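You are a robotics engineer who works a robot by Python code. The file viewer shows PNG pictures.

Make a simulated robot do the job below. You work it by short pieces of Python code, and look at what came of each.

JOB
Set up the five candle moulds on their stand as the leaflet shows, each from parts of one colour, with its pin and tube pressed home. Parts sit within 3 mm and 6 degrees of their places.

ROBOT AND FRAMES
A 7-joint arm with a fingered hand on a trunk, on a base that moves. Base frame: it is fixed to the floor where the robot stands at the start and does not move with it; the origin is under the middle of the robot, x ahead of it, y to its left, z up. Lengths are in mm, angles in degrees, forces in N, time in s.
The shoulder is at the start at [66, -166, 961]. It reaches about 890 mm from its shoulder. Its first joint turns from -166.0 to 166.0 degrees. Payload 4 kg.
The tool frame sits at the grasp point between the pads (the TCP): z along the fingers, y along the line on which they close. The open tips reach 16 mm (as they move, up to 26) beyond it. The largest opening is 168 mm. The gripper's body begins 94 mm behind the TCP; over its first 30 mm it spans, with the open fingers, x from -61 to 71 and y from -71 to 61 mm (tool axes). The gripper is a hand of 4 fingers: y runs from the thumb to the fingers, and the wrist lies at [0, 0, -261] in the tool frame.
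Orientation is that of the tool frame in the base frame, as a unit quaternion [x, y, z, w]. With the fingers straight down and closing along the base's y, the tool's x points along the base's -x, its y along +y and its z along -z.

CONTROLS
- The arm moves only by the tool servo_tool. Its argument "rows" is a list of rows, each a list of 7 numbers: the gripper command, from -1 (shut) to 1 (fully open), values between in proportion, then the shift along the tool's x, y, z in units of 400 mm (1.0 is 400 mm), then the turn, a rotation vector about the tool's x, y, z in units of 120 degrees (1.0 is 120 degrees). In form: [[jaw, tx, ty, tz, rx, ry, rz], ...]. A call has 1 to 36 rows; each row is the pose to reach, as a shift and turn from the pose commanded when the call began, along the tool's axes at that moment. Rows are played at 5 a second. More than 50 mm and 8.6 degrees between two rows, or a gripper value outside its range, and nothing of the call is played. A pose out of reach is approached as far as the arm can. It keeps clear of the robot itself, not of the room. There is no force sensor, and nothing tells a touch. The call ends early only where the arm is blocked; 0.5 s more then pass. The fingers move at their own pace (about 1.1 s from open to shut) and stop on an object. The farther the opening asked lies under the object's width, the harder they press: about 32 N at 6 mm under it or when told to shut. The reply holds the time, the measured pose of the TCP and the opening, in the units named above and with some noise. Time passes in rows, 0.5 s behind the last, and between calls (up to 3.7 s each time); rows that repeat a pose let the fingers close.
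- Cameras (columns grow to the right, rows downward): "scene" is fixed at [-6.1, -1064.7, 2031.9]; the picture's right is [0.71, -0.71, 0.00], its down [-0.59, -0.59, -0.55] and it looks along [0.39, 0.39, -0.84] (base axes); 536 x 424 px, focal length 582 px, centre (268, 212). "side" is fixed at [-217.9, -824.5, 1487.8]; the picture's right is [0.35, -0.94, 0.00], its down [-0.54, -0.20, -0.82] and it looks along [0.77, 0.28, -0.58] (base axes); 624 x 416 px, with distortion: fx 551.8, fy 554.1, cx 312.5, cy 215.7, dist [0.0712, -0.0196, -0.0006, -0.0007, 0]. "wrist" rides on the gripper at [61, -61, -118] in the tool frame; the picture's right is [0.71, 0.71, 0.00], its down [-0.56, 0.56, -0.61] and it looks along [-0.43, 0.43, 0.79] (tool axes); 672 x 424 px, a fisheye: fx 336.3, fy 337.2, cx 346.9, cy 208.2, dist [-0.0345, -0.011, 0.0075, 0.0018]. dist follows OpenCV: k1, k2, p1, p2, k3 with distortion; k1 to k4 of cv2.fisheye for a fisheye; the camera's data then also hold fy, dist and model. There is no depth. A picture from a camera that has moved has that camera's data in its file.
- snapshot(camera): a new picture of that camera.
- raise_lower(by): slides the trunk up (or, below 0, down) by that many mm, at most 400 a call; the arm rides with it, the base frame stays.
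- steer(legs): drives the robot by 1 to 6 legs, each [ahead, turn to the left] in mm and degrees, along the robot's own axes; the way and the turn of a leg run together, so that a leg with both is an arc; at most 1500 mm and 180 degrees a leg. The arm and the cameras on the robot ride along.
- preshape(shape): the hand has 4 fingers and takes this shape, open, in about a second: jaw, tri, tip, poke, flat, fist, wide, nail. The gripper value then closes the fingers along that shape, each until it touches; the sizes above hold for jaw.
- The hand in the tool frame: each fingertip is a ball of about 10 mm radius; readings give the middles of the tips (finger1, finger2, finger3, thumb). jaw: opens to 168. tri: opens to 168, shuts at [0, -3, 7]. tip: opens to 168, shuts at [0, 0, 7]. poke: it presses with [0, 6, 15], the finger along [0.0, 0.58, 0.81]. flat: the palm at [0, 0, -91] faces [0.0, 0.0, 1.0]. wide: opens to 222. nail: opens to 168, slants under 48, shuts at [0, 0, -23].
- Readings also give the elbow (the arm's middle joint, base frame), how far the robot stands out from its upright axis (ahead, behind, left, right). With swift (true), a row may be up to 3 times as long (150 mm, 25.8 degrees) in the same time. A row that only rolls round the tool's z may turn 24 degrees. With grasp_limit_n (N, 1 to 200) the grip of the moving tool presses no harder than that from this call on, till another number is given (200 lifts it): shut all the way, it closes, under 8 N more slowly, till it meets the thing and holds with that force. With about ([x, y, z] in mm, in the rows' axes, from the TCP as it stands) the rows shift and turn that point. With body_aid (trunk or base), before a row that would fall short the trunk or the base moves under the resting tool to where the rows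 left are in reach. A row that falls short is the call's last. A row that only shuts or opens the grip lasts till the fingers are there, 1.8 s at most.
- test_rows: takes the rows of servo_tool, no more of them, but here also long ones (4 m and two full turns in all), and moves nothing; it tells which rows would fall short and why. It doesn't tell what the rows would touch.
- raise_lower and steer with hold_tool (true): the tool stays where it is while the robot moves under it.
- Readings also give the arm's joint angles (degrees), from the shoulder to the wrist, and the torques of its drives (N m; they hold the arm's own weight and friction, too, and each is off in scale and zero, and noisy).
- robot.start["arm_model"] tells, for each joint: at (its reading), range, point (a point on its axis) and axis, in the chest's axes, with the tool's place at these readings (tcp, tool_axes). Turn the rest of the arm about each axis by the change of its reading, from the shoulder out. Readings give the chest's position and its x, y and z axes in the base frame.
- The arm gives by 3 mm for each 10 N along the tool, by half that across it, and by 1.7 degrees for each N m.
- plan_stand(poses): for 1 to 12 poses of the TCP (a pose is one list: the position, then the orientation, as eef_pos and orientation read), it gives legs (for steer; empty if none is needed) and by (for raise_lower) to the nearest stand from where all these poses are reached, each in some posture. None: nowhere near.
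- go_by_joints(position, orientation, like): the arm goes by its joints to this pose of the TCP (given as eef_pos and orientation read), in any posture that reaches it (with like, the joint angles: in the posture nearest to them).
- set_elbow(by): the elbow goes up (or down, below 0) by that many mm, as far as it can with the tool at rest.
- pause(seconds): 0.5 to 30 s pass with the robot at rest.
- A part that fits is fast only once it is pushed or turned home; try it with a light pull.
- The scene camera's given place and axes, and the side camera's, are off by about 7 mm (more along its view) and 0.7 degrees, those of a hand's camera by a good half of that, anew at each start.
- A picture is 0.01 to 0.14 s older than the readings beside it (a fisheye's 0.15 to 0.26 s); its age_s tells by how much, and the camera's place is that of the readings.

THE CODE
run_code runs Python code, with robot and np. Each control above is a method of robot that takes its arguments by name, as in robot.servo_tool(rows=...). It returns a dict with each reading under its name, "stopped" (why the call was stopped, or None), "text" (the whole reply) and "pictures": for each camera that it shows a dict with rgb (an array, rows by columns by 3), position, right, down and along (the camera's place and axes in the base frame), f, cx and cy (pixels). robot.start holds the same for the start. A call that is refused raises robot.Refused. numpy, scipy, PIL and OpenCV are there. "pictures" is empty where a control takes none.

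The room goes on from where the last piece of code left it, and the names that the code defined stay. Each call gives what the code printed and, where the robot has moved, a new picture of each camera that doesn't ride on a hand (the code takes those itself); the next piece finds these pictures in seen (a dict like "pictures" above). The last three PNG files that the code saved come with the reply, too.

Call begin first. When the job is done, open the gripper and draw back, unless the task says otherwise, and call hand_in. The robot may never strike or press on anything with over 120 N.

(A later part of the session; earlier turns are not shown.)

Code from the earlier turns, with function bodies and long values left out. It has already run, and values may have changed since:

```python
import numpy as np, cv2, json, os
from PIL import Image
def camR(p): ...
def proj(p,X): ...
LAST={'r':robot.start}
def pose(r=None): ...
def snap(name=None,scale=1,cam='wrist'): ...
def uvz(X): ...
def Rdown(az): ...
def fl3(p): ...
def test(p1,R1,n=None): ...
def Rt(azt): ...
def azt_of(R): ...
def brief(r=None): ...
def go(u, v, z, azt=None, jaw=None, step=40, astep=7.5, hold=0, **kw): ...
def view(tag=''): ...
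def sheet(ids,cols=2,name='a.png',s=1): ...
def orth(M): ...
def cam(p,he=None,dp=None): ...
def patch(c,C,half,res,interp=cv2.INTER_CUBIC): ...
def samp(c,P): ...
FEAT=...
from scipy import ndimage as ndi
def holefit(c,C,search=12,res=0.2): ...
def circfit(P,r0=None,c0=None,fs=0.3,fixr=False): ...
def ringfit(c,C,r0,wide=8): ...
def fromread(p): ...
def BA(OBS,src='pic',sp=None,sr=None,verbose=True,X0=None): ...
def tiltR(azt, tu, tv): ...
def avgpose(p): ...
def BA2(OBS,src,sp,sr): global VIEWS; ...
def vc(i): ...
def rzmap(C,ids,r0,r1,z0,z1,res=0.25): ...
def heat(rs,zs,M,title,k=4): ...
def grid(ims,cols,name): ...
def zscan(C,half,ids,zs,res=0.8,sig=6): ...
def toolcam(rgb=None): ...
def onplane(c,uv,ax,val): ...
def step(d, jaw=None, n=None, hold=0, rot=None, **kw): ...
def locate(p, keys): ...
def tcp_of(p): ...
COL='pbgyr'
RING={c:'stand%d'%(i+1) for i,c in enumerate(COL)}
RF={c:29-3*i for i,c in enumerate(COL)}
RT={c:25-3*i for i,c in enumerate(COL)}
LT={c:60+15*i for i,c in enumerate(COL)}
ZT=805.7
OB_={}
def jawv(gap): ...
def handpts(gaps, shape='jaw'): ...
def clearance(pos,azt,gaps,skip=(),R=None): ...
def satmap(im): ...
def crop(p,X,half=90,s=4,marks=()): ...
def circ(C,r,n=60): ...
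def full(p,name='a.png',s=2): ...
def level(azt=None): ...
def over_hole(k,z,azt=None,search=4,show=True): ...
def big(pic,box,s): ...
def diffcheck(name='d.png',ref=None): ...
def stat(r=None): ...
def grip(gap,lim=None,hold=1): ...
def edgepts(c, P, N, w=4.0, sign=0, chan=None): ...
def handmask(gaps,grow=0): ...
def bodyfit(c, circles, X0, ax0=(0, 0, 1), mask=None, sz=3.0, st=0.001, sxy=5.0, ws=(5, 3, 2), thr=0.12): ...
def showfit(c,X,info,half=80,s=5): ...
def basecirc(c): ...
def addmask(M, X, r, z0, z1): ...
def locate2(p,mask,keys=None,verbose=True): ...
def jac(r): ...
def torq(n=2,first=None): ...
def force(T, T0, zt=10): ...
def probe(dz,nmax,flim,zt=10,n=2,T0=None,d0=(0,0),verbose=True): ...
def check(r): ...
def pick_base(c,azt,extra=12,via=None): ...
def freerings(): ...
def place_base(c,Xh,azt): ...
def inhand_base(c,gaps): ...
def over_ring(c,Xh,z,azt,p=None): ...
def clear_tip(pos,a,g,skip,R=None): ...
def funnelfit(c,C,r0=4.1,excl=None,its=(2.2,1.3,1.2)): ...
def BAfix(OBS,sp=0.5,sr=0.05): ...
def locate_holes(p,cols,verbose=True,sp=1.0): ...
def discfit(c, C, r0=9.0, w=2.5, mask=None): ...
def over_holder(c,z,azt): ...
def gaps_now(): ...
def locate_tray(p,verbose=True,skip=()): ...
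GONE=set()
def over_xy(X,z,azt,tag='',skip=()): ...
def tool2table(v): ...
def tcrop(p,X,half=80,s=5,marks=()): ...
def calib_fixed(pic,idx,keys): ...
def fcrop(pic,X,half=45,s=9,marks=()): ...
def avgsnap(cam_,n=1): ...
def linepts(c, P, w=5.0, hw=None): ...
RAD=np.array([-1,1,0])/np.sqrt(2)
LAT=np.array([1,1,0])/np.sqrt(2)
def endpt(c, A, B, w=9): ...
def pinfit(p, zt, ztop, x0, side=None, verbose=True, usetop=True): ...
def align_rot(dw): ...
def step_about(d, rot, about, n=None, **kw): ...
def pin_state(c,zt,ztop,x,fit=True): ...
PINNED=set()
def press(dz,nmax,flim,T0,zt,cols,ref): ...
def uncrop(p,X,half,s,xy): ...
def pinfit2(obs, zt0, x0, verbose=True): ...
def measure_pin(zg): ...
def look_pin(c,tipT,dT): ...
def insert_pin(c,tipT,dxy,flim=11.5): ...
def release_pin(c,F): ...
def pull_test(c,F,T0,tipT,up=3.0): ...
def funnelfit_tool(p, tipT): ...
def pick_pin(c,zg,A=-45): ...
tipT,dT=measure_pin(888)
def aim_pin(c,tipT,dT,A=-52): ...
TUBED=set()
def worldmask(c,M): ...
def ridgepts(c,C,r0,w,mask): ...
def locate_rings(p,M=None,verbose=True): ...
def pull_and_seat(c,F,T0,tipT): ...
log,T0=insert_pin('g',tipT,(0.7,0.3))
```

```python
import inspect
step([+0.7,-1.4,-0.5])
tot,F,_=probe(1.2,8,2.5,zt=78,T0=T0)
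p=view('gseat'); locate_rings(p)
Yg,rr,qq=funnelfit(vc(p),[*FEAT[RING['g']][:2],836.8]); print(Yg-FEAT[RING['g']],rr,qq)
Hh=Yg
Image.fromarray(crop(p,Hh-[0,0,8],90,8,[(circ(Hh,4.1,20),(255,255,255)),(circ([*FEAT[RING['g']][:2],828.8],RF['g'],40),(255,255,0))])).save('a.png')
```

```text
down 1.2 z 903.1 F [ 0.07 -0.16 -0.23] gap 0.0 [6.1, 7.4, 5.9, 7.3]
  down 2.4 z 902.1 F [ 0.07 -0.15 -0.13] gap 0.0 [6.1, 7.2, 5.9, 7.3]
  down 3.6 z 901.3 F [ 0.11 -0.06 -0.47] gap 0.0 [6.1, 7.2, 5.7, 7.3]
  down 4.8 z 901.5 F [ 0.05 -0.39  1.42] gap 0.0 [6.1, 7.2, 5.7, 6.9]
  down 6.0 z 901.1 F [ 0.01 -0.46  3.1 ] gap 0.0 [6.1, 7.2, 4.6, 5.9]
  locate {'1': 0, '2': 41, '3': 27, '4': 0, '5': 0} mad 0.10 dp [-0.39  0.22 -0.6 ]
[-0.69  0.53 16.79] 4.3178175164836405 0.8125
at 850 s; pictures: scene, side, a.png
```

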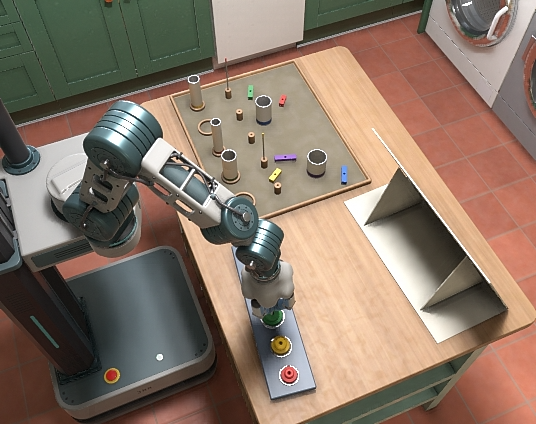

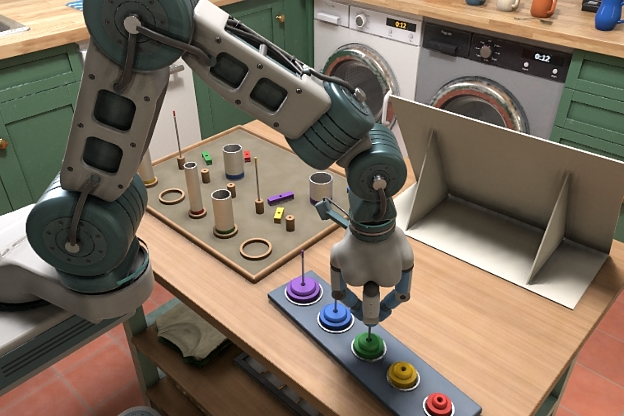

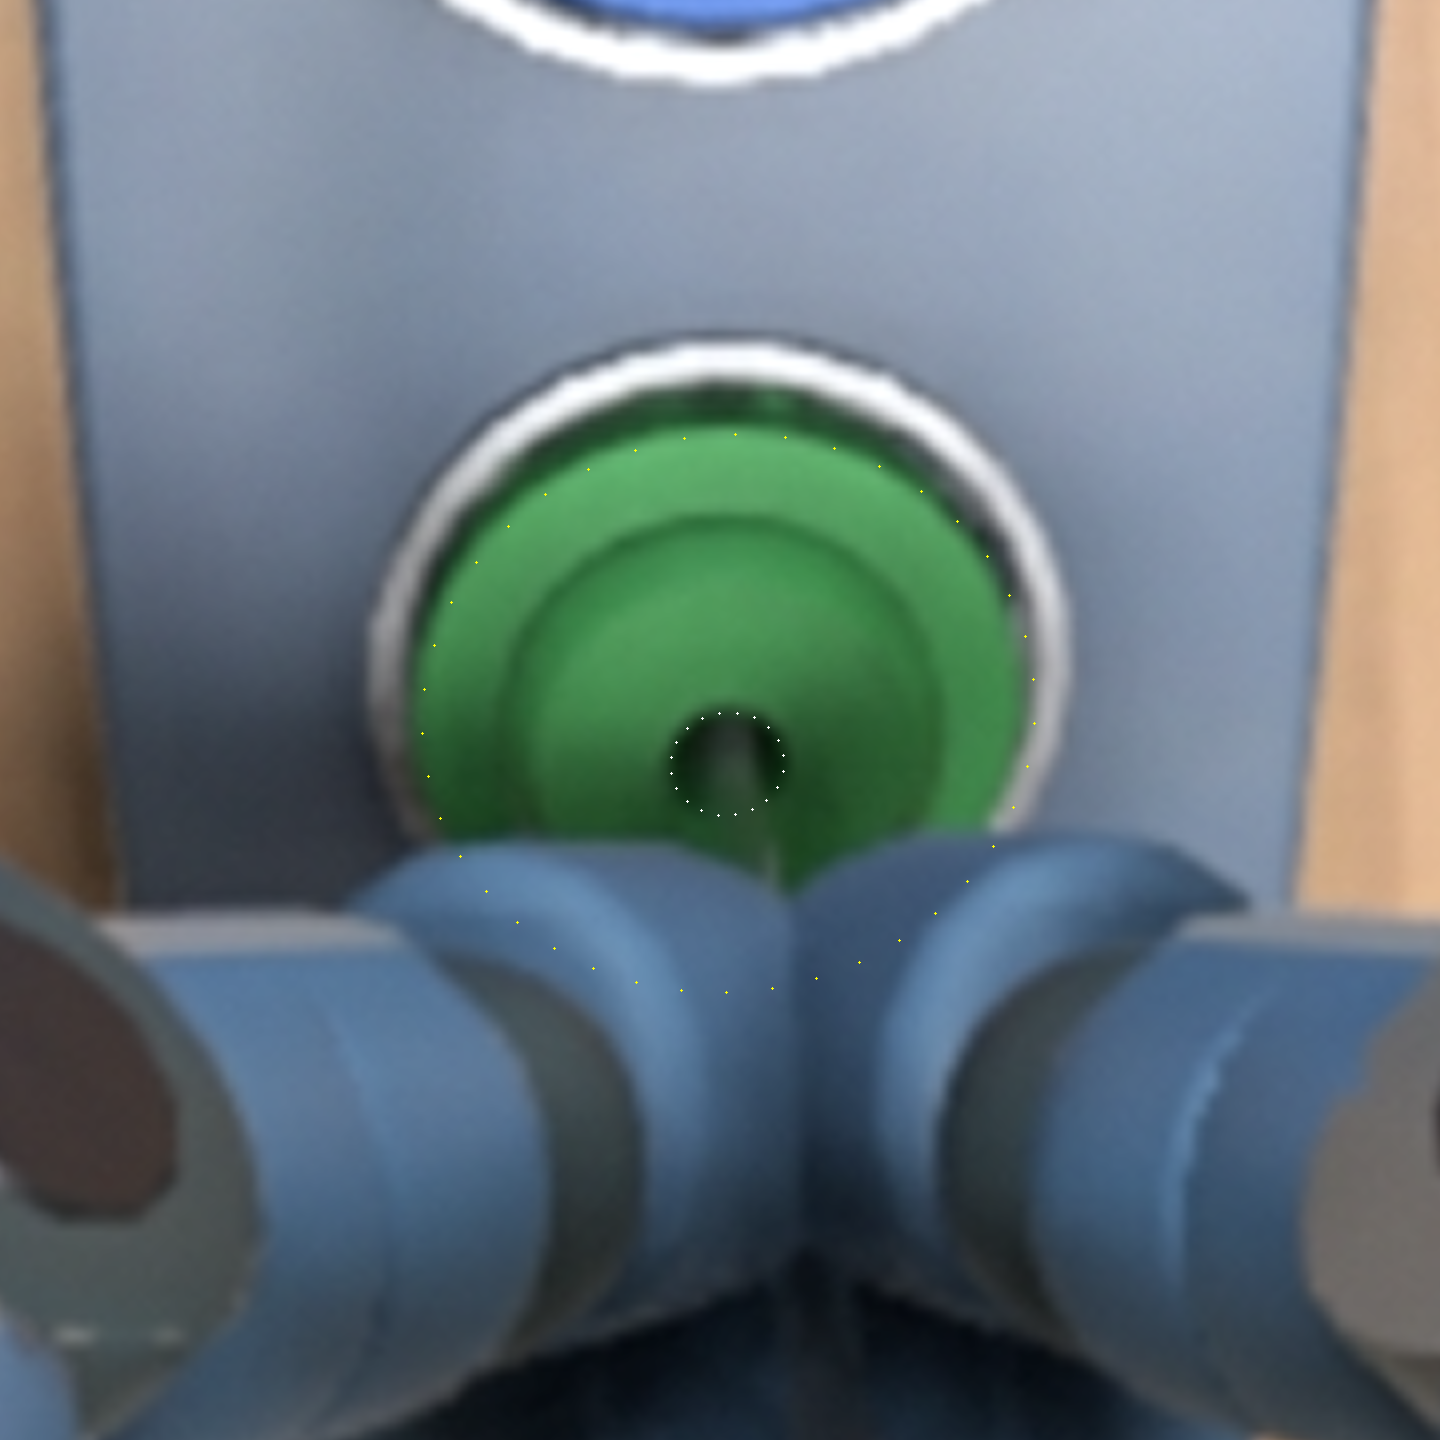

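```python
FEAT['ghole'][:2]=Yg[:2]
release_pin('g',F)
import shutil; shutil.copy('a.png','c.png')
print(OB_.keys())
pick_pin('y',890)
```

```text
z 901.7 gap 0.0 tips [[10.7, 0.3, 7.9], [-0.7, 8.6, 8.1], [-9.2, 0.1, 6.0], [0.1, -10.6, 7.1]] tq [-10.26, -5.3, -0.08, 0.06] 
  z 901.0 gap 32.9 tips [[26.2, 0.1, 7.1], [-1.2, 27.5, 6.6], [-26.7, -0.5, 5.9], [0.5, -26.0, 7.9]] tq [-10.85, -5.8, -0.14, -0.01] 
dict_keys(['pbase', 'ptube', 'pholder', 'bbase', 'btube', 'bholder', 'gbase', 'gtube', 'gholder', 'ybase', 'ytube', 'ypin', 'yholder', 'rbase', 'rtube', 'rpin', 'rholder', 'pbar0', 'pbar1', 'pbar2', 'pbar3', 'pbar4', 'pbar5', 'pbar6', 'bbar0', 'bbar1', 'bbar2', 'bbar3', 'bbar4', 'bbar5', 'bbar6', 'gbar0', 'gbar1', 'gbar2', 'gbar3', 'gbar4', 'gbar5', 'gbar6', 'ybar0', 'ybar1', 'ybar2', 'ybar3', 'ybar4', 'ybar5', 'ybar6', 'rbar0', 'rbar1', 'rbar2', 'rbar3', 'rbar4', 'rbar5', 'rbar6', 'rimL0', 'rimR0', 'rimL1', 'rimR1', 'rimL2', 'rimR2', 'rimL3', 'rimR3', 'rimL4', 'rimR4', 'rimL5', 'rimR5', 'rimL6', 'rimR6', 'rimL7', 'rimR7', 'rimL8', 'rimR8', 'rimL9', 'rimR9', 'rimL10', 'rimR10', 'rimL11', 'rimR11', 'rimL12', 'rimR12', 'rimL13', 'rimR13', 'rimL14', 'rimR14', 'rimL15', 'rimR15', 'rimL16', 'rimR16', 'rimL17', 'rimR17', 'rimL18', 'rimR18', 'rimL19', 'rimR19', 'rimL20', 'rimR20', 'rimL21', 'rimR21', 'rimL22', 'rimR22', 'rimL23', 'rimR23', 'rimL24', 'rimR24', 'rimL25', 'rimR25', 'rimL26', 'rimR26', 'rimL27', 'rimR27', 'rimL28', 'rimR28', 'rimL29', 'rimR29', 'rimL30', 'rimR30', 'rimL31', 'rimR31', 'rimL32', 'rimR32', 'rimL33', 'rimR33', 'rimL34', 'rimR34', 'rimL35', 'rimR35', 'rimL36', 'rimR36', 'rimL37', 'rimR37', 'rimL38', 'rimR38', 'rimL39', 'rimR39', 'rimL40', 'rimR40', 'rimL41', 'rimR41', 'rimL42', 'rimR42', 'rimL43', 'rimR43', 'rimL44', 'rimR44', 'rimL45', 'rimR45', 'rimL46',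 'rimR46', 'rimL47', 'rimR47', 'rimL48', 'rimR48', 'rimL49', 'rimR49', 'rimL50', 'rimR50', 'rimL51', 'rimR51', 'rimL52', 'rimR52', 'rimL53', 'rimR53', 'rimL54', 'rimR54', 'rimL55', 'rimR55', 'rimL56', 'rimR56', 'rimL57', 'rimR57', 'rimL58', 'rimR58', 'rimL59', 'rimR59', 'rimL60', 'rimR60', 'rimL61', 'rimR61', 'rimL62', 'rimR62', 'rimL63', 'rimR63', 'rimL64', 'rimR64', 'rimL65', 'rimR65', 'rimF0', 'rimN0', 'rimF1', 'rimN1', 'rimF2', 'rimN2', 'rimF3', 'rimN3', 'rimF4', 'rimN4', 'rimF5', 'rimN5', 'rimF6', 'rimN6', 'rimF7', 'rimN7', 'rimF8', 'rimN8', 'rimF9', 'rimN9', 'rimF10', 'rimN10', 'rimF11', 'rimN11', 'rimF12', 'rimN12', 'rimF13', 'rimN13', 'rimF14', 'rimN14', 'rimF15', 'rimN15', 'rimF16', 'rimN16', 'rimF17', 'rimN17', 'rimF18', 'rimN18', 'rimF19', 'rimN19', 'rimF20', 'rimN20', 'rimF21', 'rimN21', 'rimF22', 'rimN22', 'rimF23', 'rimN23', 'rimF24', 'rimN24', 'rimF25', 'rimN25', 'rimF26', 'rimN26', 'rimF27', 'rimN27', 'rimF28', 'rimN28', 'rimF29', 'rimN29', 'rimF30', 'rimN30', 'rimF31', 'rimN31', 'rimF32', 'rimN32', 'rimF33', 'rimN33', 'rimF34', 'rimN34', 'rimF35', 'rimN35', 'rimF36', 'rimN36', 'rimF37', 'rimN37', 'rimF38', 'rimN38', 'rimF39', 'rimN39', 'rimF40', 'rimN40', 'rimF41', 'rimN41', 'rimF42', 'rimN42', 'rimF43', 'rimN43', 'rimF44', 'rimN44', 'rimF45', 'rimN45', 'rimF46', 'rimN46', 'rimF47', 'rimN47', 'rimF48', 'rimN48', 'rimF49', 'rimN49', 'rimF50', 'rimN50', 'rimF51', 'rimN51', 'rimF52', 'rimN52', 'rimF53', 'rimN53', 'rimF54', 'rimN54', 'rimF55', 'rimN55', 'rimF56', 'rimN56', 'rimF57', 'rimN57', 'rimF58', 'rimN58', 'rimF59', 'rimN59', 'rimF60', 'rimN60', 'rimF61', 'rimN61', 'rimF62', 'rimN62', 'rimF63', 'rimN63', 'rimF64', 'rimN64', 'rimF65', 'rimN65', 'rimF66', 'rimN66', 'rimF67', 'rimN67', 'rimF68', 'rimN68', 'rimF69', 'rimN69', 'rimF70', 'rimN70', 'rimF71',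 'rimN71', 'rimF72', 'rimN72', 'rimF73', 'rimN73', 'rimF74', 'rimN74', 'rimF75', 'rimN75', 'rimF76', 'rimN76', 'rimF77', 'rimN77', 'rimF78', 'rimN78', 'rimF79', 'rimN79', 'rimF80', 'rimN80', 'rimF81', 'rimN81', 'wp0', 'wp1', 'wp2', 'wp3', 'wp4', 'wp5', 'wp6', 'wp7', 'wp8', 'wp9', 'wp10', 'wp11', 'wp12', 'wp13', 'wp14', 'wp15', 'wp16', 'wp17', 'wp18', 'wp19', 'wp20', 'wp21', 'wp22', 'wp23', 'wp24', 'wp25', 'wp26', 'wp27', 'wp28', 'wp29', 'wg0', 'wg1', 'wg2', 'wg3', 'wg4', 'wg5', 'wg6', 'wg7', 'wg8', 'wg9', 'wg10', 'wg11', 'wg12', 'wg13', 'wg14', 'wg15', 'wg16', 'wg17', 'wg18', 'wg19', 'wg20', 'wg21', 'wg22', 'wg23', 'wg24', 'wg25', 'wg26', 'wg27', 'wg28', 'wg29', 'wr0', 'wr1', 'wr2', 'wr3', 'wr4', 'wr5', 'wr6', 'wr7', 'wr8', 'wr9', 'wr10', 'wr11', 'wr12', 'wr13', 'wr14', 'wr15', 'wr16', 'wr17', 'wr18', 'wr19', 'wr20', 'wr21', 'wr22', 'wr23', 'wr24', 'wr25', 'wr26', 'wr27', 'wr28', 'wr29', 'wb0', 'wb1', 'wb2', 'wb3', 'wb4', 'wb5', 'wb6', 'wb7', 'wb8', 'wb9', 'wb10', 'wb11', 'wb12', 'wb13', 'wb14', 'wb15', 'wb16', 'wb17', 'wb18', 'wb19', 'wb20', 'wb21', 'wb22', 'wb23', 'wb24', 'wb25', 'wb26', 'wb27', 'wb28', 'wb29', 'wy0', 'wy1', 'wy2', 'wy3', 'wy4', 'wy5', 'wy6', 'wy7', 'wy8', 'wy9', 'wy10', 'wy11', 'wy12', 'wy13', 'wy14', 'wy15', 'wy16', 'wy17', 'wy18', 'wy19', 'wy20', 'wy21', 'wy22', 'wy23', 'wy24', 'wy25', 'wy26', 'wy27', 'wy28', 'wy29', 'ppinS', 'bpinS', 'gpinS'])
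clear (42.2, 'gtube')
  tray ['pbar', 'bhol'] dp [ 0.15  0.58 -0.36] max res px 0.2
 view 220 tcp [767.14 -86.47 965.02] need [ -1.84  -0.5  -44.67] rot [ 0.03 -0.15  0.11]
  nothing seen
 view 221 tcp [765.15 -87.25 919.67] need [  0.16   0.29 -29.67] rot [ 0.06 -0.13  0.1 ]
  tray ['ybar'] dp [-0.    0.13 -0.09] max res px 0.1
 view 222 tcp [766.15 -87.24 890.42] need [-0.84  0.27 -0.42] rot [-0.13  0.37 -0.45]
  z 891.0 gap 19.0 tips [[18.9, 0.4, 6.4], [0.2, 19.2, 6.5], [-19.8, 0.1, 6.7], [0.6, -19.3, 7.0]] tq [-10.76, -5.77, 0.07, 0.06] 
  z 890.9 gap 0.2 tips [[9.2, -0.2, 7.2], [0.1, 8.8, 8.2], [-7.6, 0.0, 6.9], [0.7, -8.2, 5.7]] tq [-10.59, -5.58, 0.09, 0.03] 
[-0.03 -0.14  0.32]
[ 0.12 -0.22  0.07]
[-0.04 -0.31  0.61]
[-0.01 -0.26  0.1 ]
[-0.12 -0.13  0.55]
at 874 s; pictures: scene, side, c.png, a.png
```

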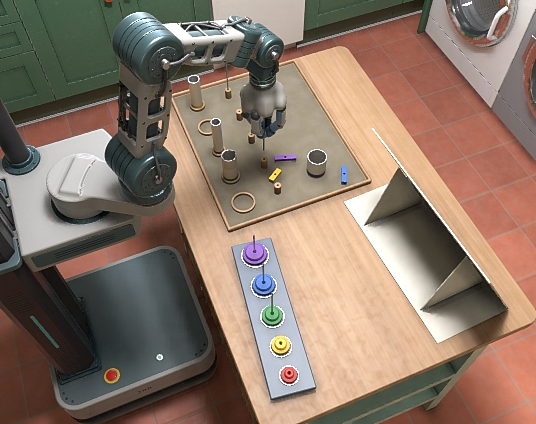

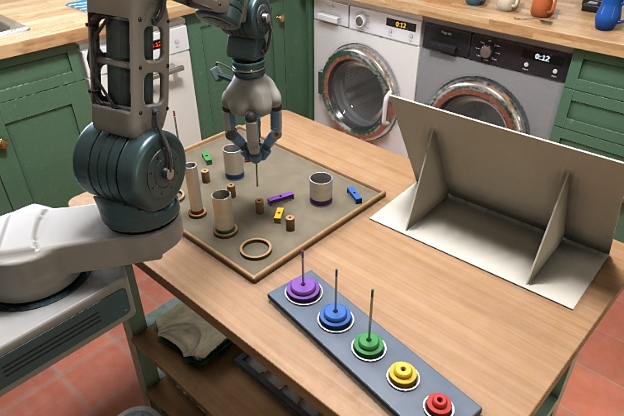

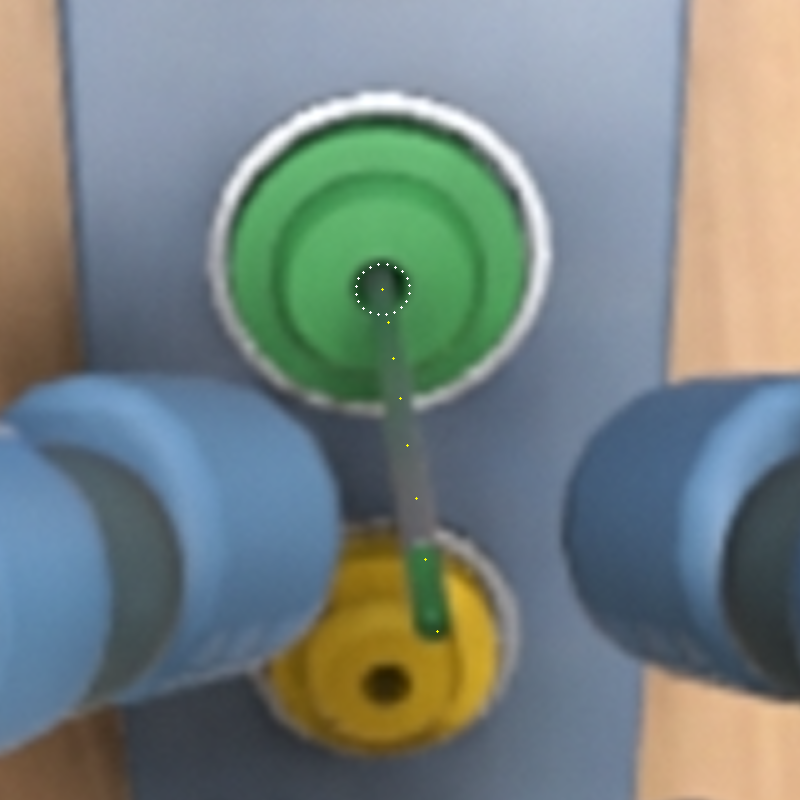

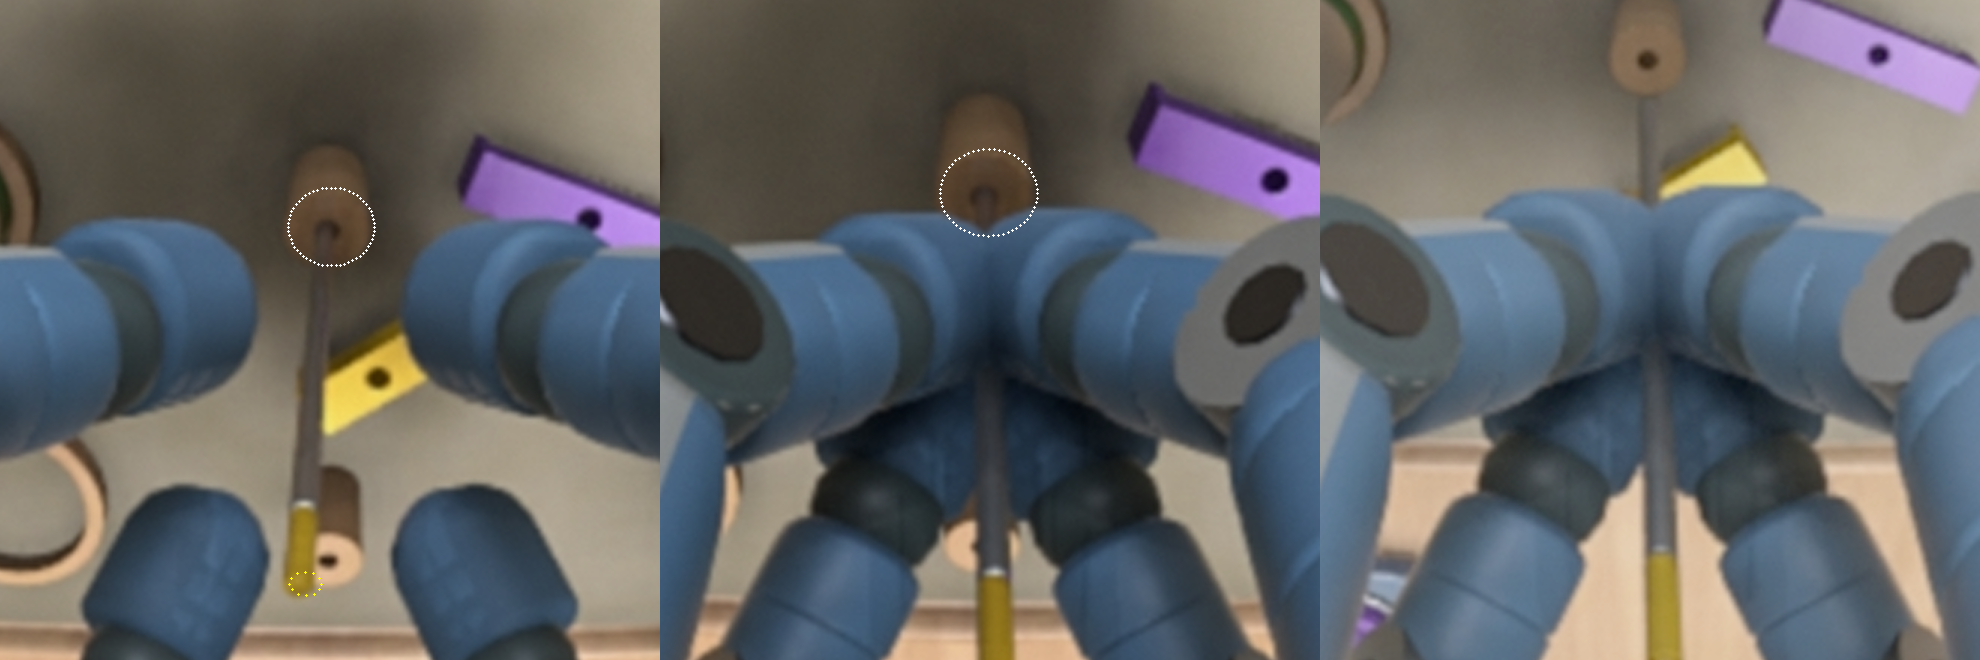

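```python
tipT,dT=measure_pin(890); print(tipT,np.degrees(dT))
shutil.copy('b.png','c.png')
p=aim_pin('y',tipT,dT)
```

```text
pin tip lat/rad/z [-0.19 -2.61 80.44] grip [ 0.65 -1.04] lean [-0.66 -1.22] n [10, 14] ends 2 bias [ 0.36 -0.08] max res 1.3
  pin tip lat/rad/z [ 0.12 -2.77 80.35] grip [ 0.49 -0.9 ] lean [-0.29 -1.46] n [10, 14] ends 2 bias [ 0.35 -0.07] max res 1.2
  pin tip lat/rad/z [-0.01 -2.25 80.3 ] grip [ 0.54 -0.98] lean [-0.43 -1.  ] n [10, 14] ends 2 bias [ 0.29 -0.05] max res 1.2
  pin tip lat/rad/z [ 0.24 -2.49 79.97] grip [ 0.39 -0.74] lean [-0.12 -1.37] n [10, 14] ends 2 bias [ 0.36 -0.07] max res 1.1
  pin tip lat/rad/z [ 0.19 -2.49 80.07] grip [ 0.39 -0.8 ] lean [-0.16 -1.32] n [10, 14] ends 2 bias [ 0.34 -0.06] max res 1.2
[ 1.89 -1.63 80.07] [ 0.82 -1.05 57.28]
  holes ['y'] dp [ 1.12  0.82 -0.35] res px [ 0.1 -0.1]
[ 607.36 -568.56  869.26] [-0.51 -0.16 -9.26] [-1.24  0.1   0.  ]
  holes ['y'] dp [ 1.2   0.13 -0.11] res px [ 0.1 -0. ]
[ 606.88 -567.91  859.87] [-0.03 -0.81 -6.87] [ 0.07 -0.03  0.  ]
  holes ['y'] dp [ 0.07  0.31 -0.13] res px [ 0. -0.]
[ 607.21 -568.09  854.34] [ -0.36  -0.64 -13.34] [ 0.11 -0.02  0.  ]
  no holes seen
tip - hole [-0.92 -0.61  3.62] lean [-0.01 -0.1 ]
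at 925 s; pictures: scene, side, c.png, b.png
```

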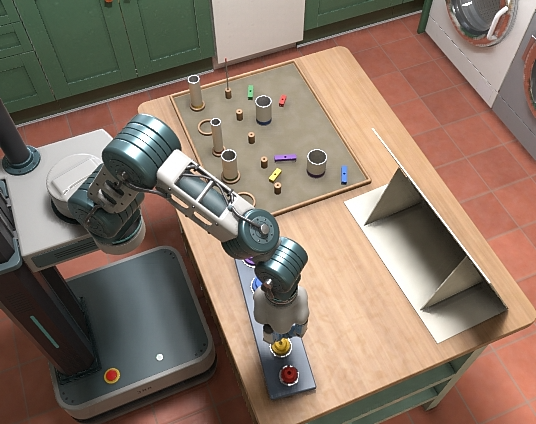

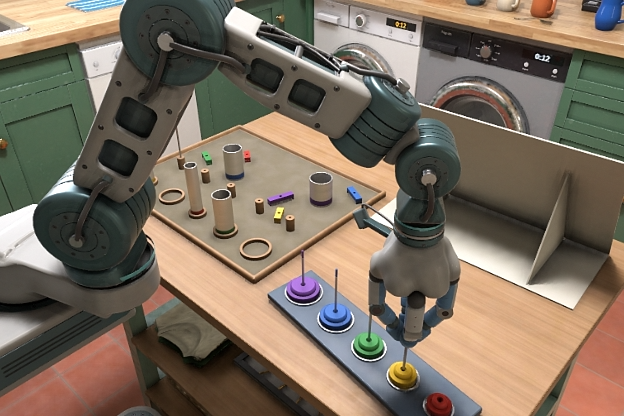

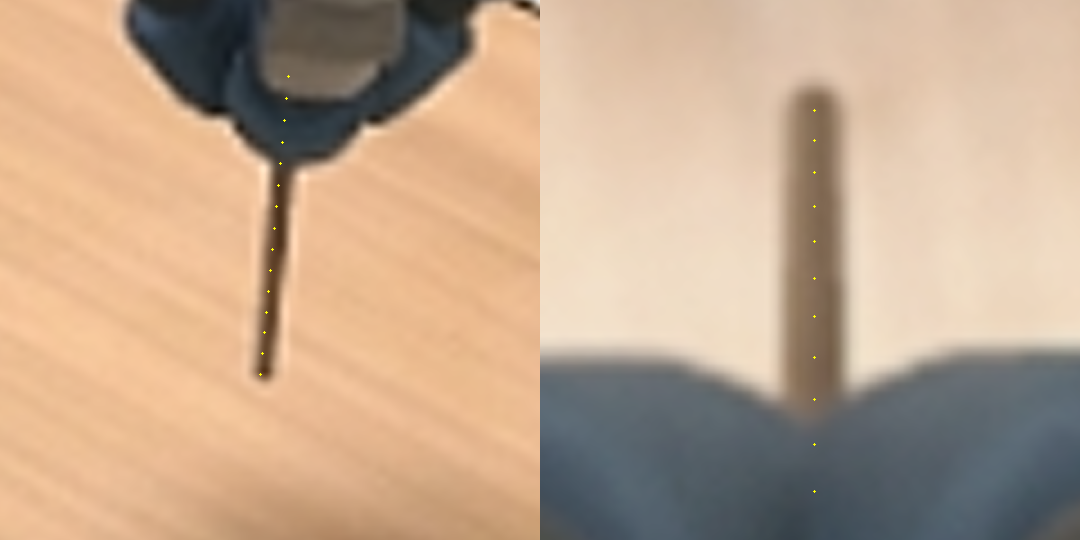

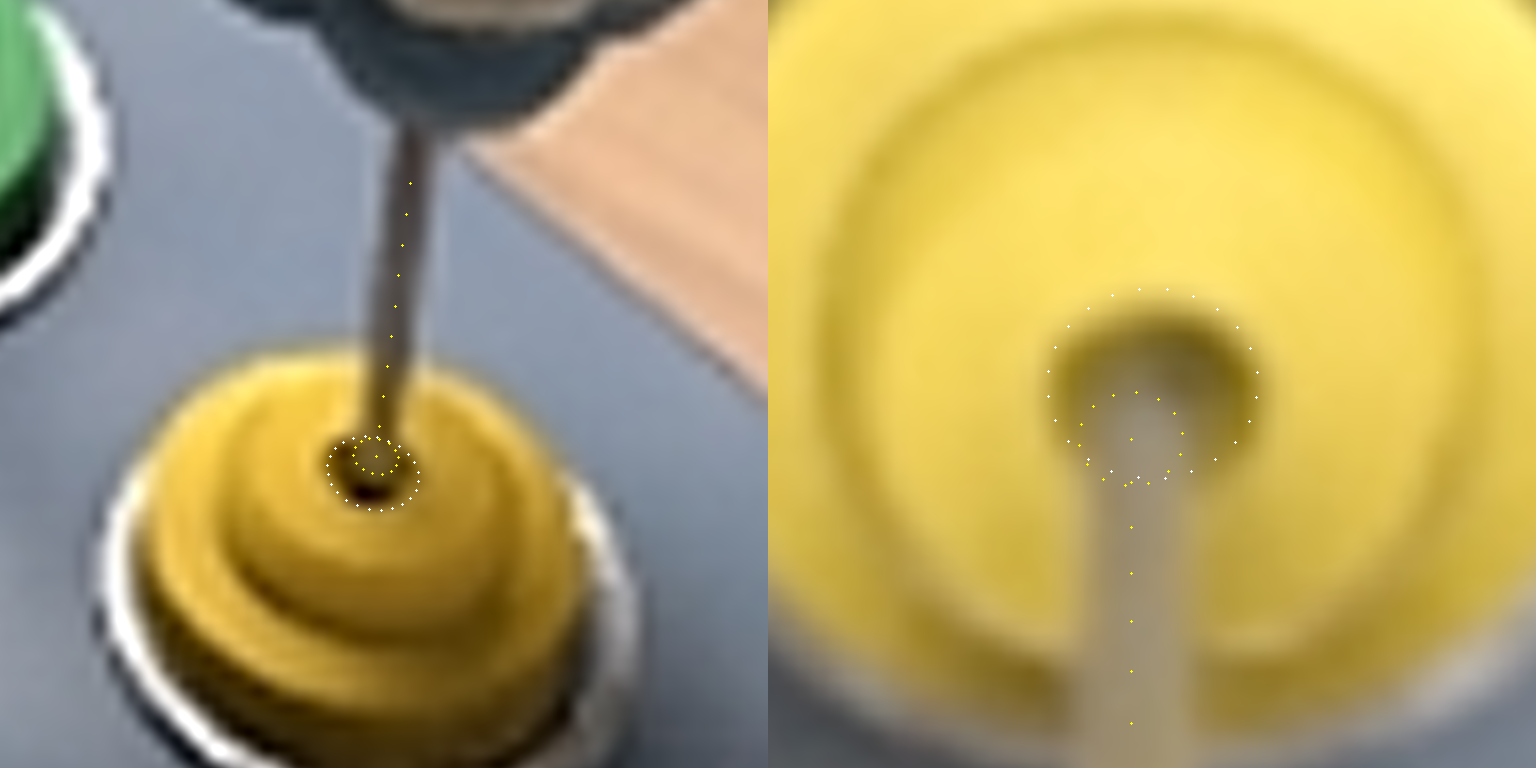

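```python
log,T0=insert_pin('y',tipT,(0.6,-0.3))
if log[-1][1]<823 and log[-1][2][2]>11:
    Y=pull_and_seat('y',log[-1][2],T0,tipT)
```

```text
no holes seen
  z 836.3 F [ 0.17 -0.02 -0.77] 
  no holes seen
  z 835.5 F [ 0.07  0.09 -0.55] 
  no holes seen
  z 834.0 F [ 0.2   0.12 -0.42] 
  no holes seen
  z 832.1 F [ 0.19  0.09 -0.6 ] 
  no holes seen
  z 831.2 F [ 0.18  0.05 -0.63] 
  no holes seen
  z 829.3 F [ 0.17  0.05 -0.67] 
  no holes seen
  z 827.4 F [ 0.25  0.07 -0.86] 
  no holes seen
  z 826.2 F [ 0.16 -0.06 -0.71] 
  no holes seen
  z 824.8 F [ 0.22 -0.03 -0.49] 
  no holes seen
  z 823.7 F [ 0.25  0.03 -0.58] 
  no holes seen
  z 823.2 F [0.23 0.28 0.62] 
  no holes seen
  z 822.9 F [0.08 0.31 3.77] 
  no holes seen
  z 822.2 F [-0.03  0.36  7.72] 
  no holes seen
  z 822.0 F [-0.43 -0.16 10.29] 
  no holes seen
  z 821.8 F [-0.51  0.21 12.53] 
  tcp z 903.5 hole lat/rad in hand 0.11 -2.71 F [ 0.12 -0.06 -0.68]
  tcp z 905.3 hole lat/rad in hand 0.30 -2.39 F [ 0.04 -0.08 -0.6 ]
  tcp z 907.0 hole lat/rad in hand 0.37 -2.65 F [ 0.15 -0.13 -1.16]
  hangs at [-0.74 -1.15] 0.7916666666666666
at 950 s; pictures: scene, side, b.png, c.png
```

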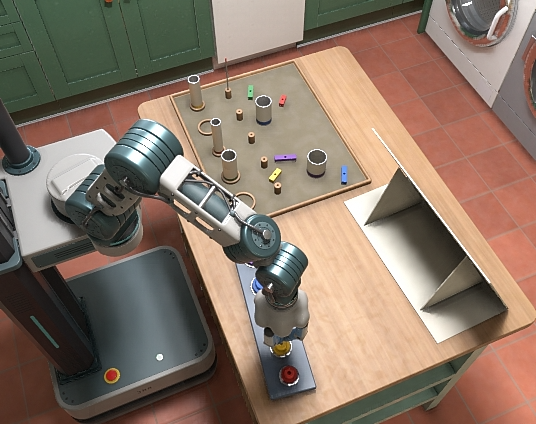

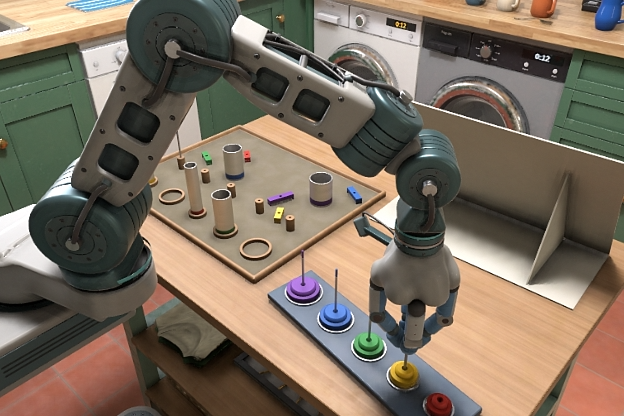

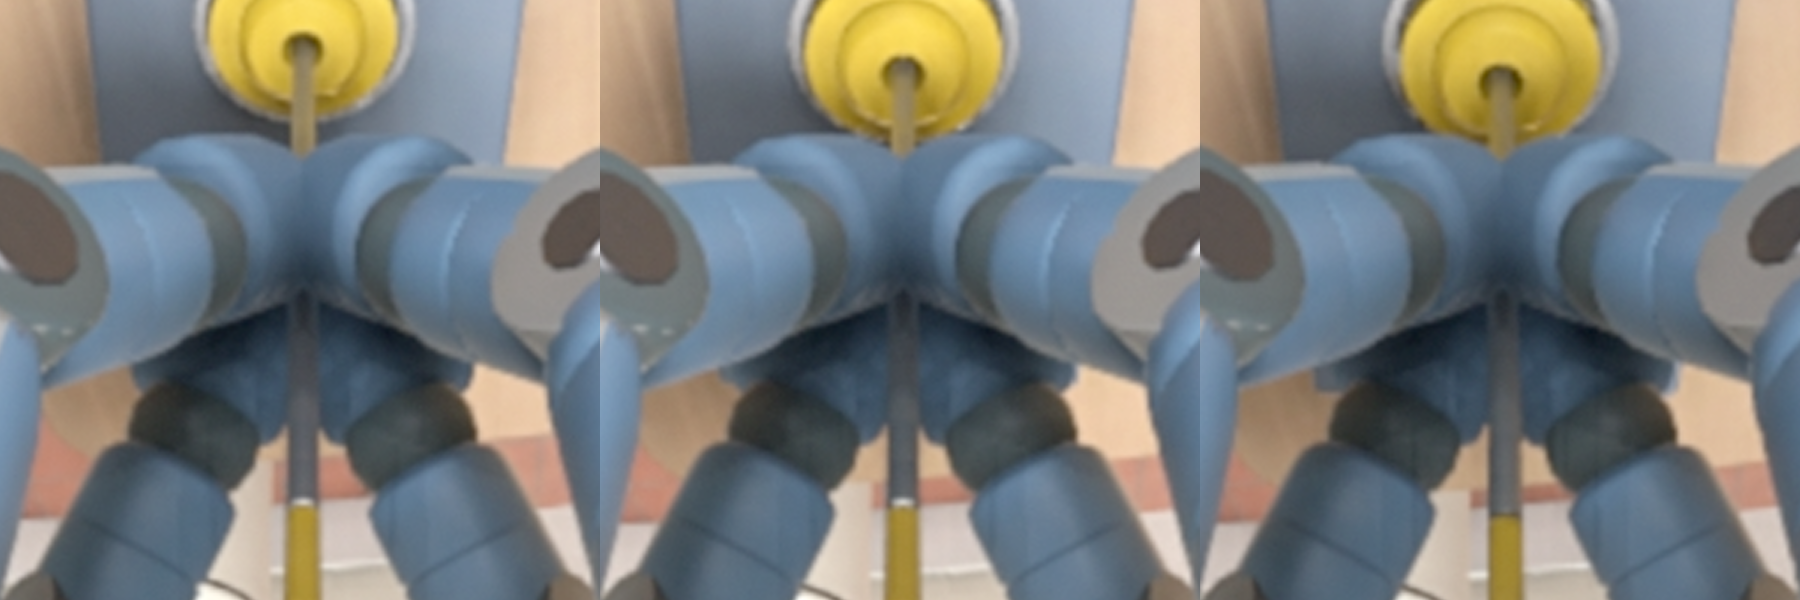

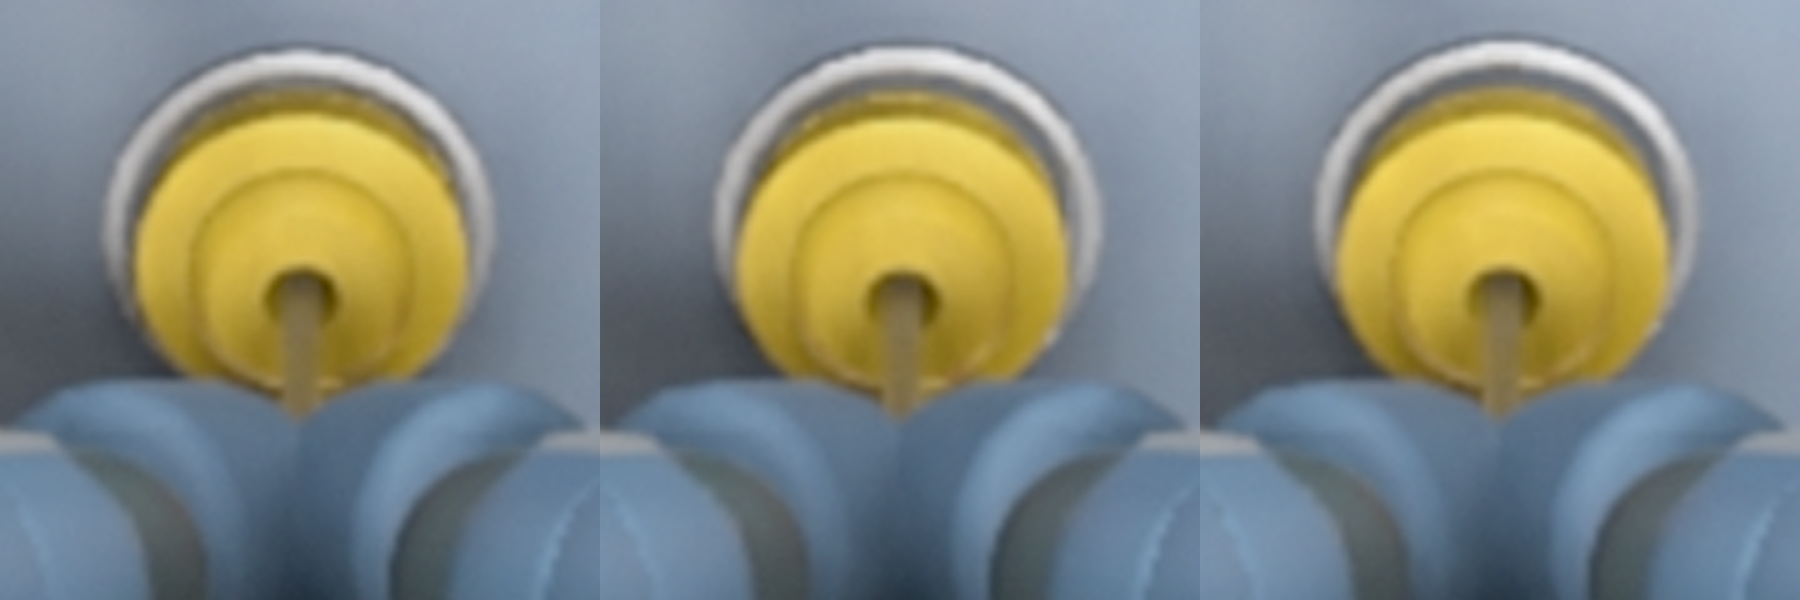

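```python
def reseat(c,d,T0,zt=78):
    step([d[0],d[1],-0.5])
    tot,F,_=probe(1.2,9,2.5,zt=zt,T0=T0,verbose=False); print('down',tot,F,uvz(pose()[0]))
    p=view('seat'); locate_rings(p)
    Y,rr,qq=funnelfit(vc(p),[*FEAT[RING[c]][:2],836.8]); print('offset',(Y-FEAT[RING[c]])[:2],rr,qq)
    Image.fromarray(crop(p,Y-[0,0,8],70,6,[(circ(Y,4.1,20),(255,255,255)),(circ([*FEAT[RING[c]][:2],828.8],RF[c],40),(255,255,0))])).save('b.png')
    return Y,F
Yy,F=reseat('y',(0.7,0.9),T0)
if np.linalg.norm((Yy-FEAT[RING['y']])[:2])<1.4:
    FEAT['yhole'][:2]=Yy[:2]; release_pin('y',F)
    s1=snap(cam='side'); mk=[]
    for c in 'pbgy':
        Hh=FEAT[c+'hole']; mk.append((np.array([[Hh[0]+dx,Hh[1]+dy,820.5+LT[c]+30] for dx,dy in [(4,-4),(6,-6),(-4,4),(-6,6)]]),(255,255,0)))
    Image.fromarray(fcrop(s1,[620,-460,870],110,6,mk)).save('c.png')
```

```text
down 6.0 [-0.21  0.31  4.1 ] [ 607.55 -569.46  903.5 ]
  locate {'1': 0, '2': 0, '3': 20, '4': 18, '5': 0} mad 0.10 dp [-0.4   0.83 -0.35]
offset [-0.01  1.21] 4.2788836943033175 0.8125
  z 903.8 gap 0.2 tips [[9.2, -0.2, 7.2], [-0.3, 8.7, 7.9], [-9.0, 0.6, 8.3], [0.1, -8.9, 6.8]] tq [-11.72, -5.33, 0.07, 0.0] 
  z 901.9 gap 34.5 tips [[27.1, -0.1, 7.5], [0.1, 26.8, 7.2], [-27.2, 0.1, 6.7], [0.5, -26.5, 7.7]] tq [-13.14, -6.16, 0.11, 0.08]
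at 962 s; pictures: scene, side, b.png, a.png, c.png
```

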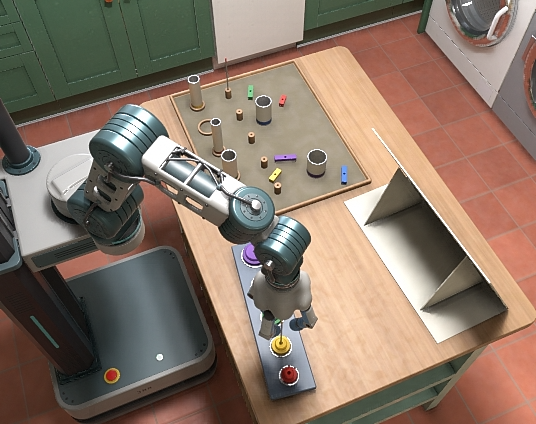

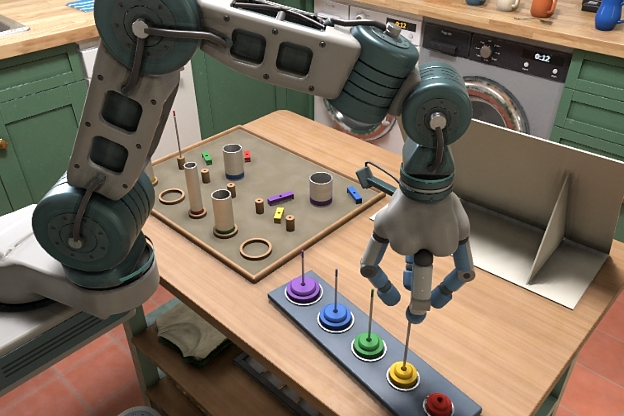

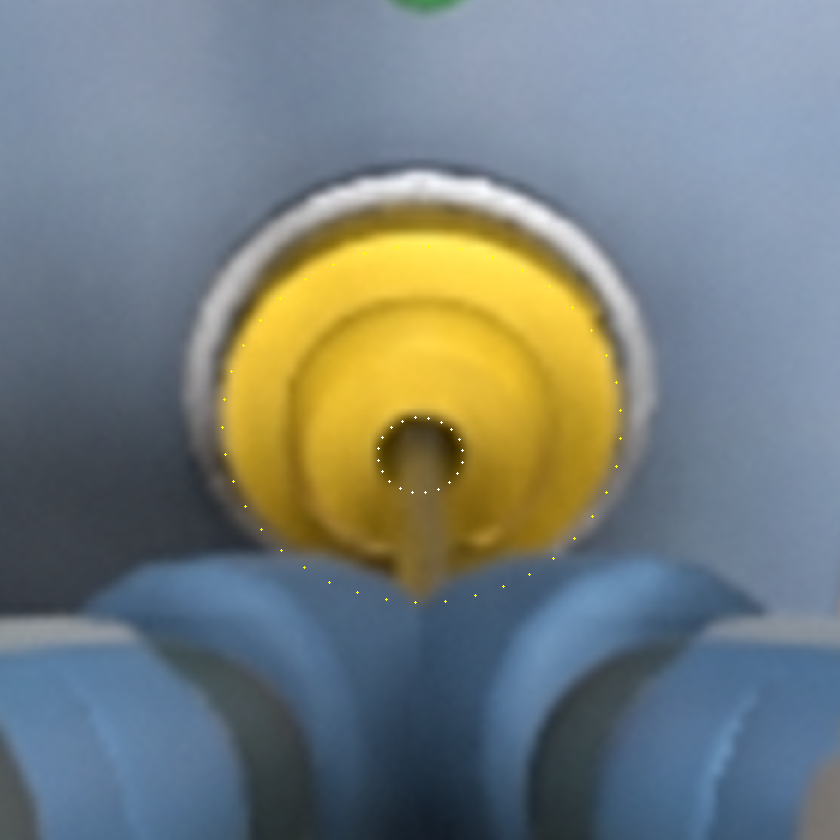

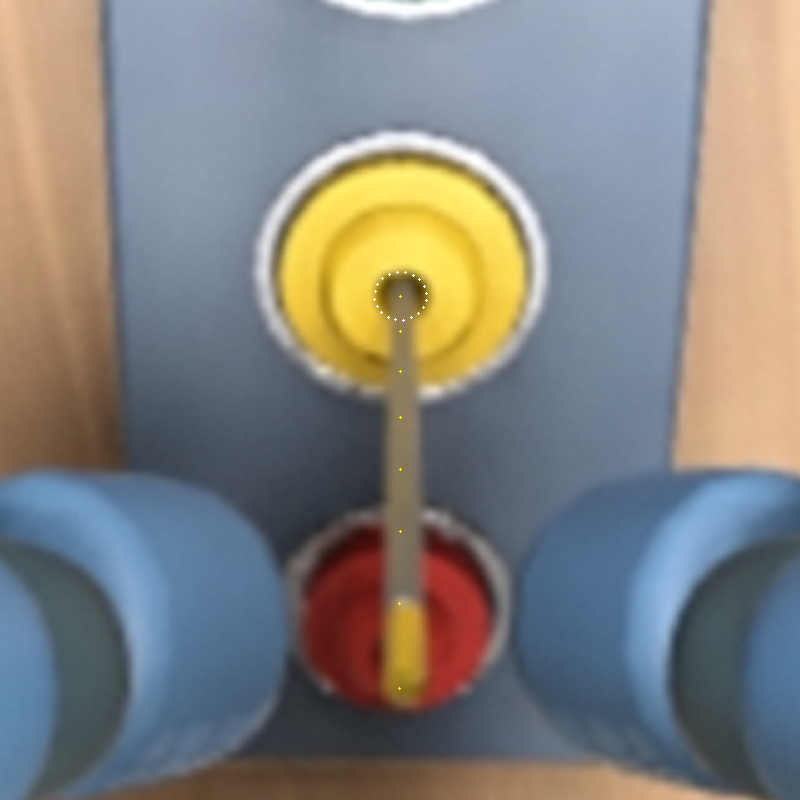

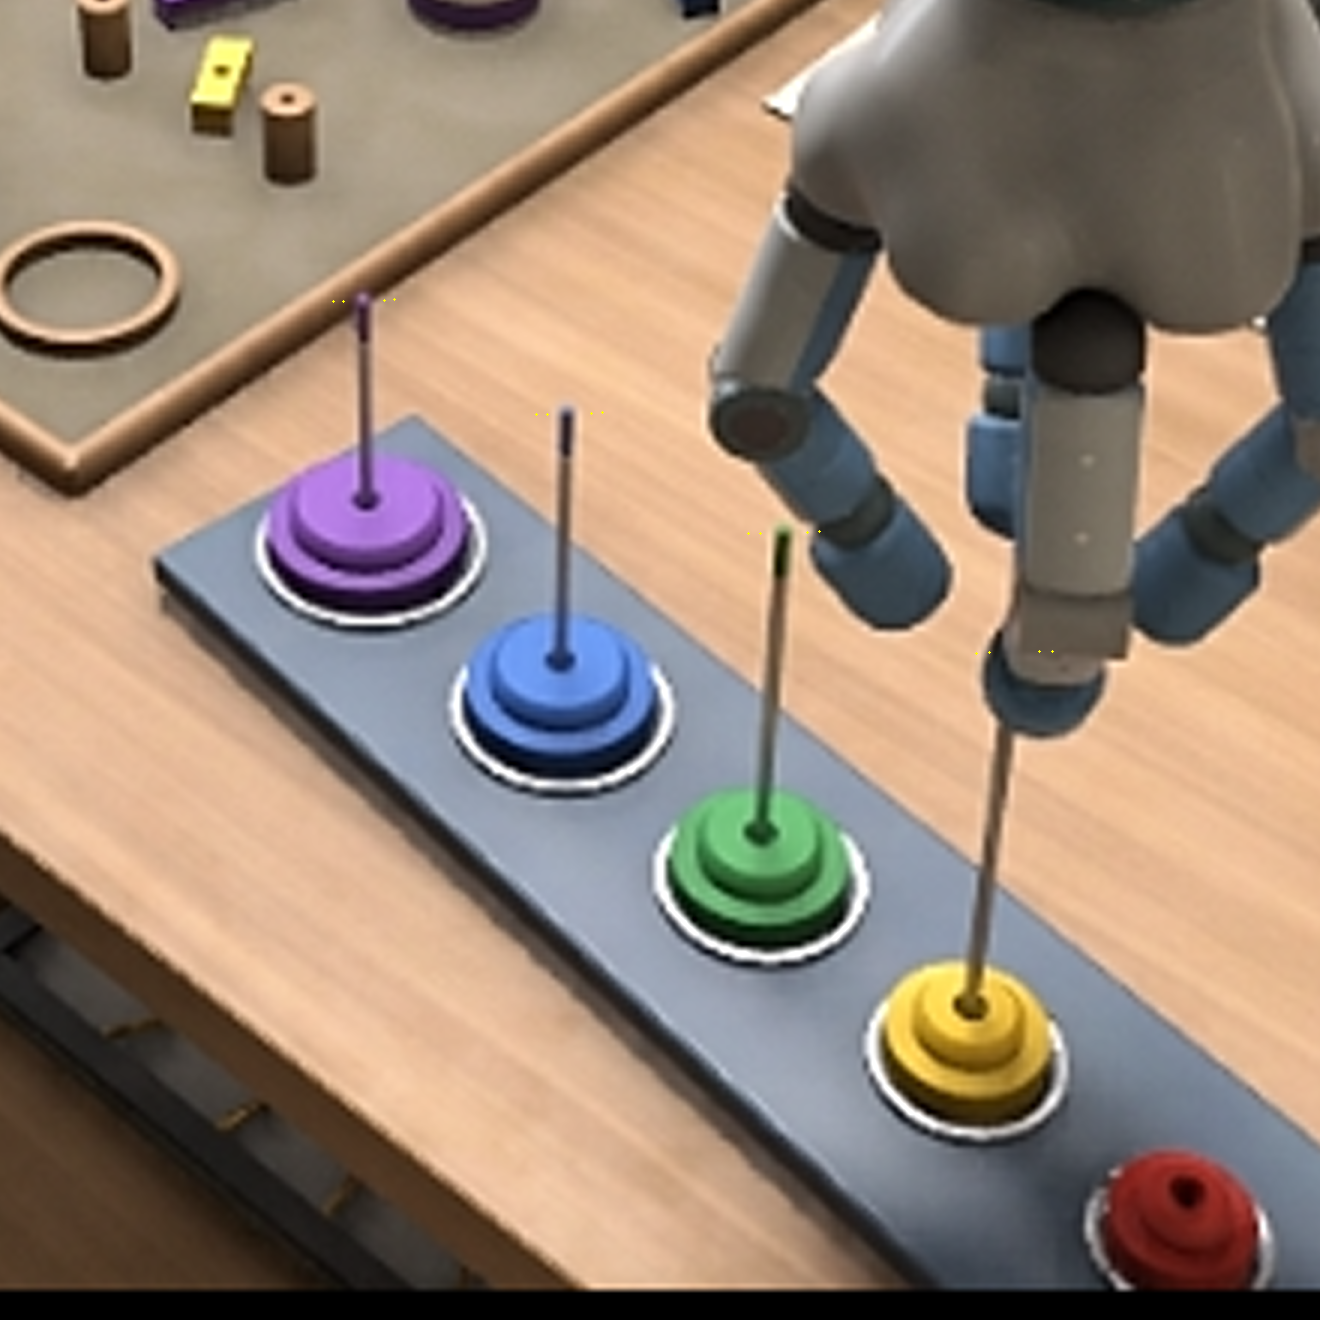

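```python
pick_pin('r',890)
tipT,dT=measure_pin(890); print(tipT,np.degrees(dT))
shutil.copy('b.png','c.png')
print(clearance([*FEAT['rhole'][:2],902],-52,(0,0),['rbase']))
```

```text
clear (41.8, 'ytube')
  tray ['gbar', 'ghol'] dp [ 0.64  0.22 -0.09] max res px 0.1
 view 254 tcp [766.91 188.94 978.97] need [ -1.3    0.18 -51.12] rot [ 0.1   0.04 -0.13]
  nothing seen
 view 255 tcp [764.65 189.02 928.09] need [  0.96   0.1  -38.09] rot [ 0.12  0.06 -0.2 ]
  nothing seen
 view 256 tcp [765.24 189.1  891.28] need [ 0.37  0.01 -1.28] rot [-0.02  0.21  0.31]
  z 891.6 gap 21.9 tips [[16.2, -0.3, 5.0], [0.2, 15.6, 5.3], [-15.4, -0.8, 5.1], [-0.1, -18.3, 5.2]] tq [-13.23, -6.02, 0.08, 0.05] 
  z 891.5 gap 0.0 tips [[7.4, 0.2, 6.9], [-0.2, 8.2, 7.1], [-10.1, -0.9, 5.8], [0.6, -8.2, 5.6]] tq [-13.42, -6.09, 0.05, 0.07] 
[ 0.24 -0.12 -0.17]
shift [-1.35  0.    0.  ] [-0.08 -0.09 -0.66]
[ 0.12 -0.33 -0.31]
[ 0.17 -0.35  0.03]
[ 0.06 -0.02 -0.37]
[ 0.17 -0.11 -0.93]
  pin tip lat/rad/z [-4.38  1.36 81.99] grip [-1.15  1.05] lean [-2.47  0.23] n [10, 14] ends 2 bias [-0.15  0.03] max res 1.7
  pin tip lat/rad/z [-4.22  1.44 82.01] grip [-1.11  1.04] lean [-2.37  0.31] n [10, 14] ends 2 bias [-0.19  0.05] max res 1.7
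[-4.   -1.96 82.01] [-1.89 -1.46 57.25]
(31.5, 'ypinS')
at 1006 s; pictures: scene, side, a.png, b.png, c.png
```

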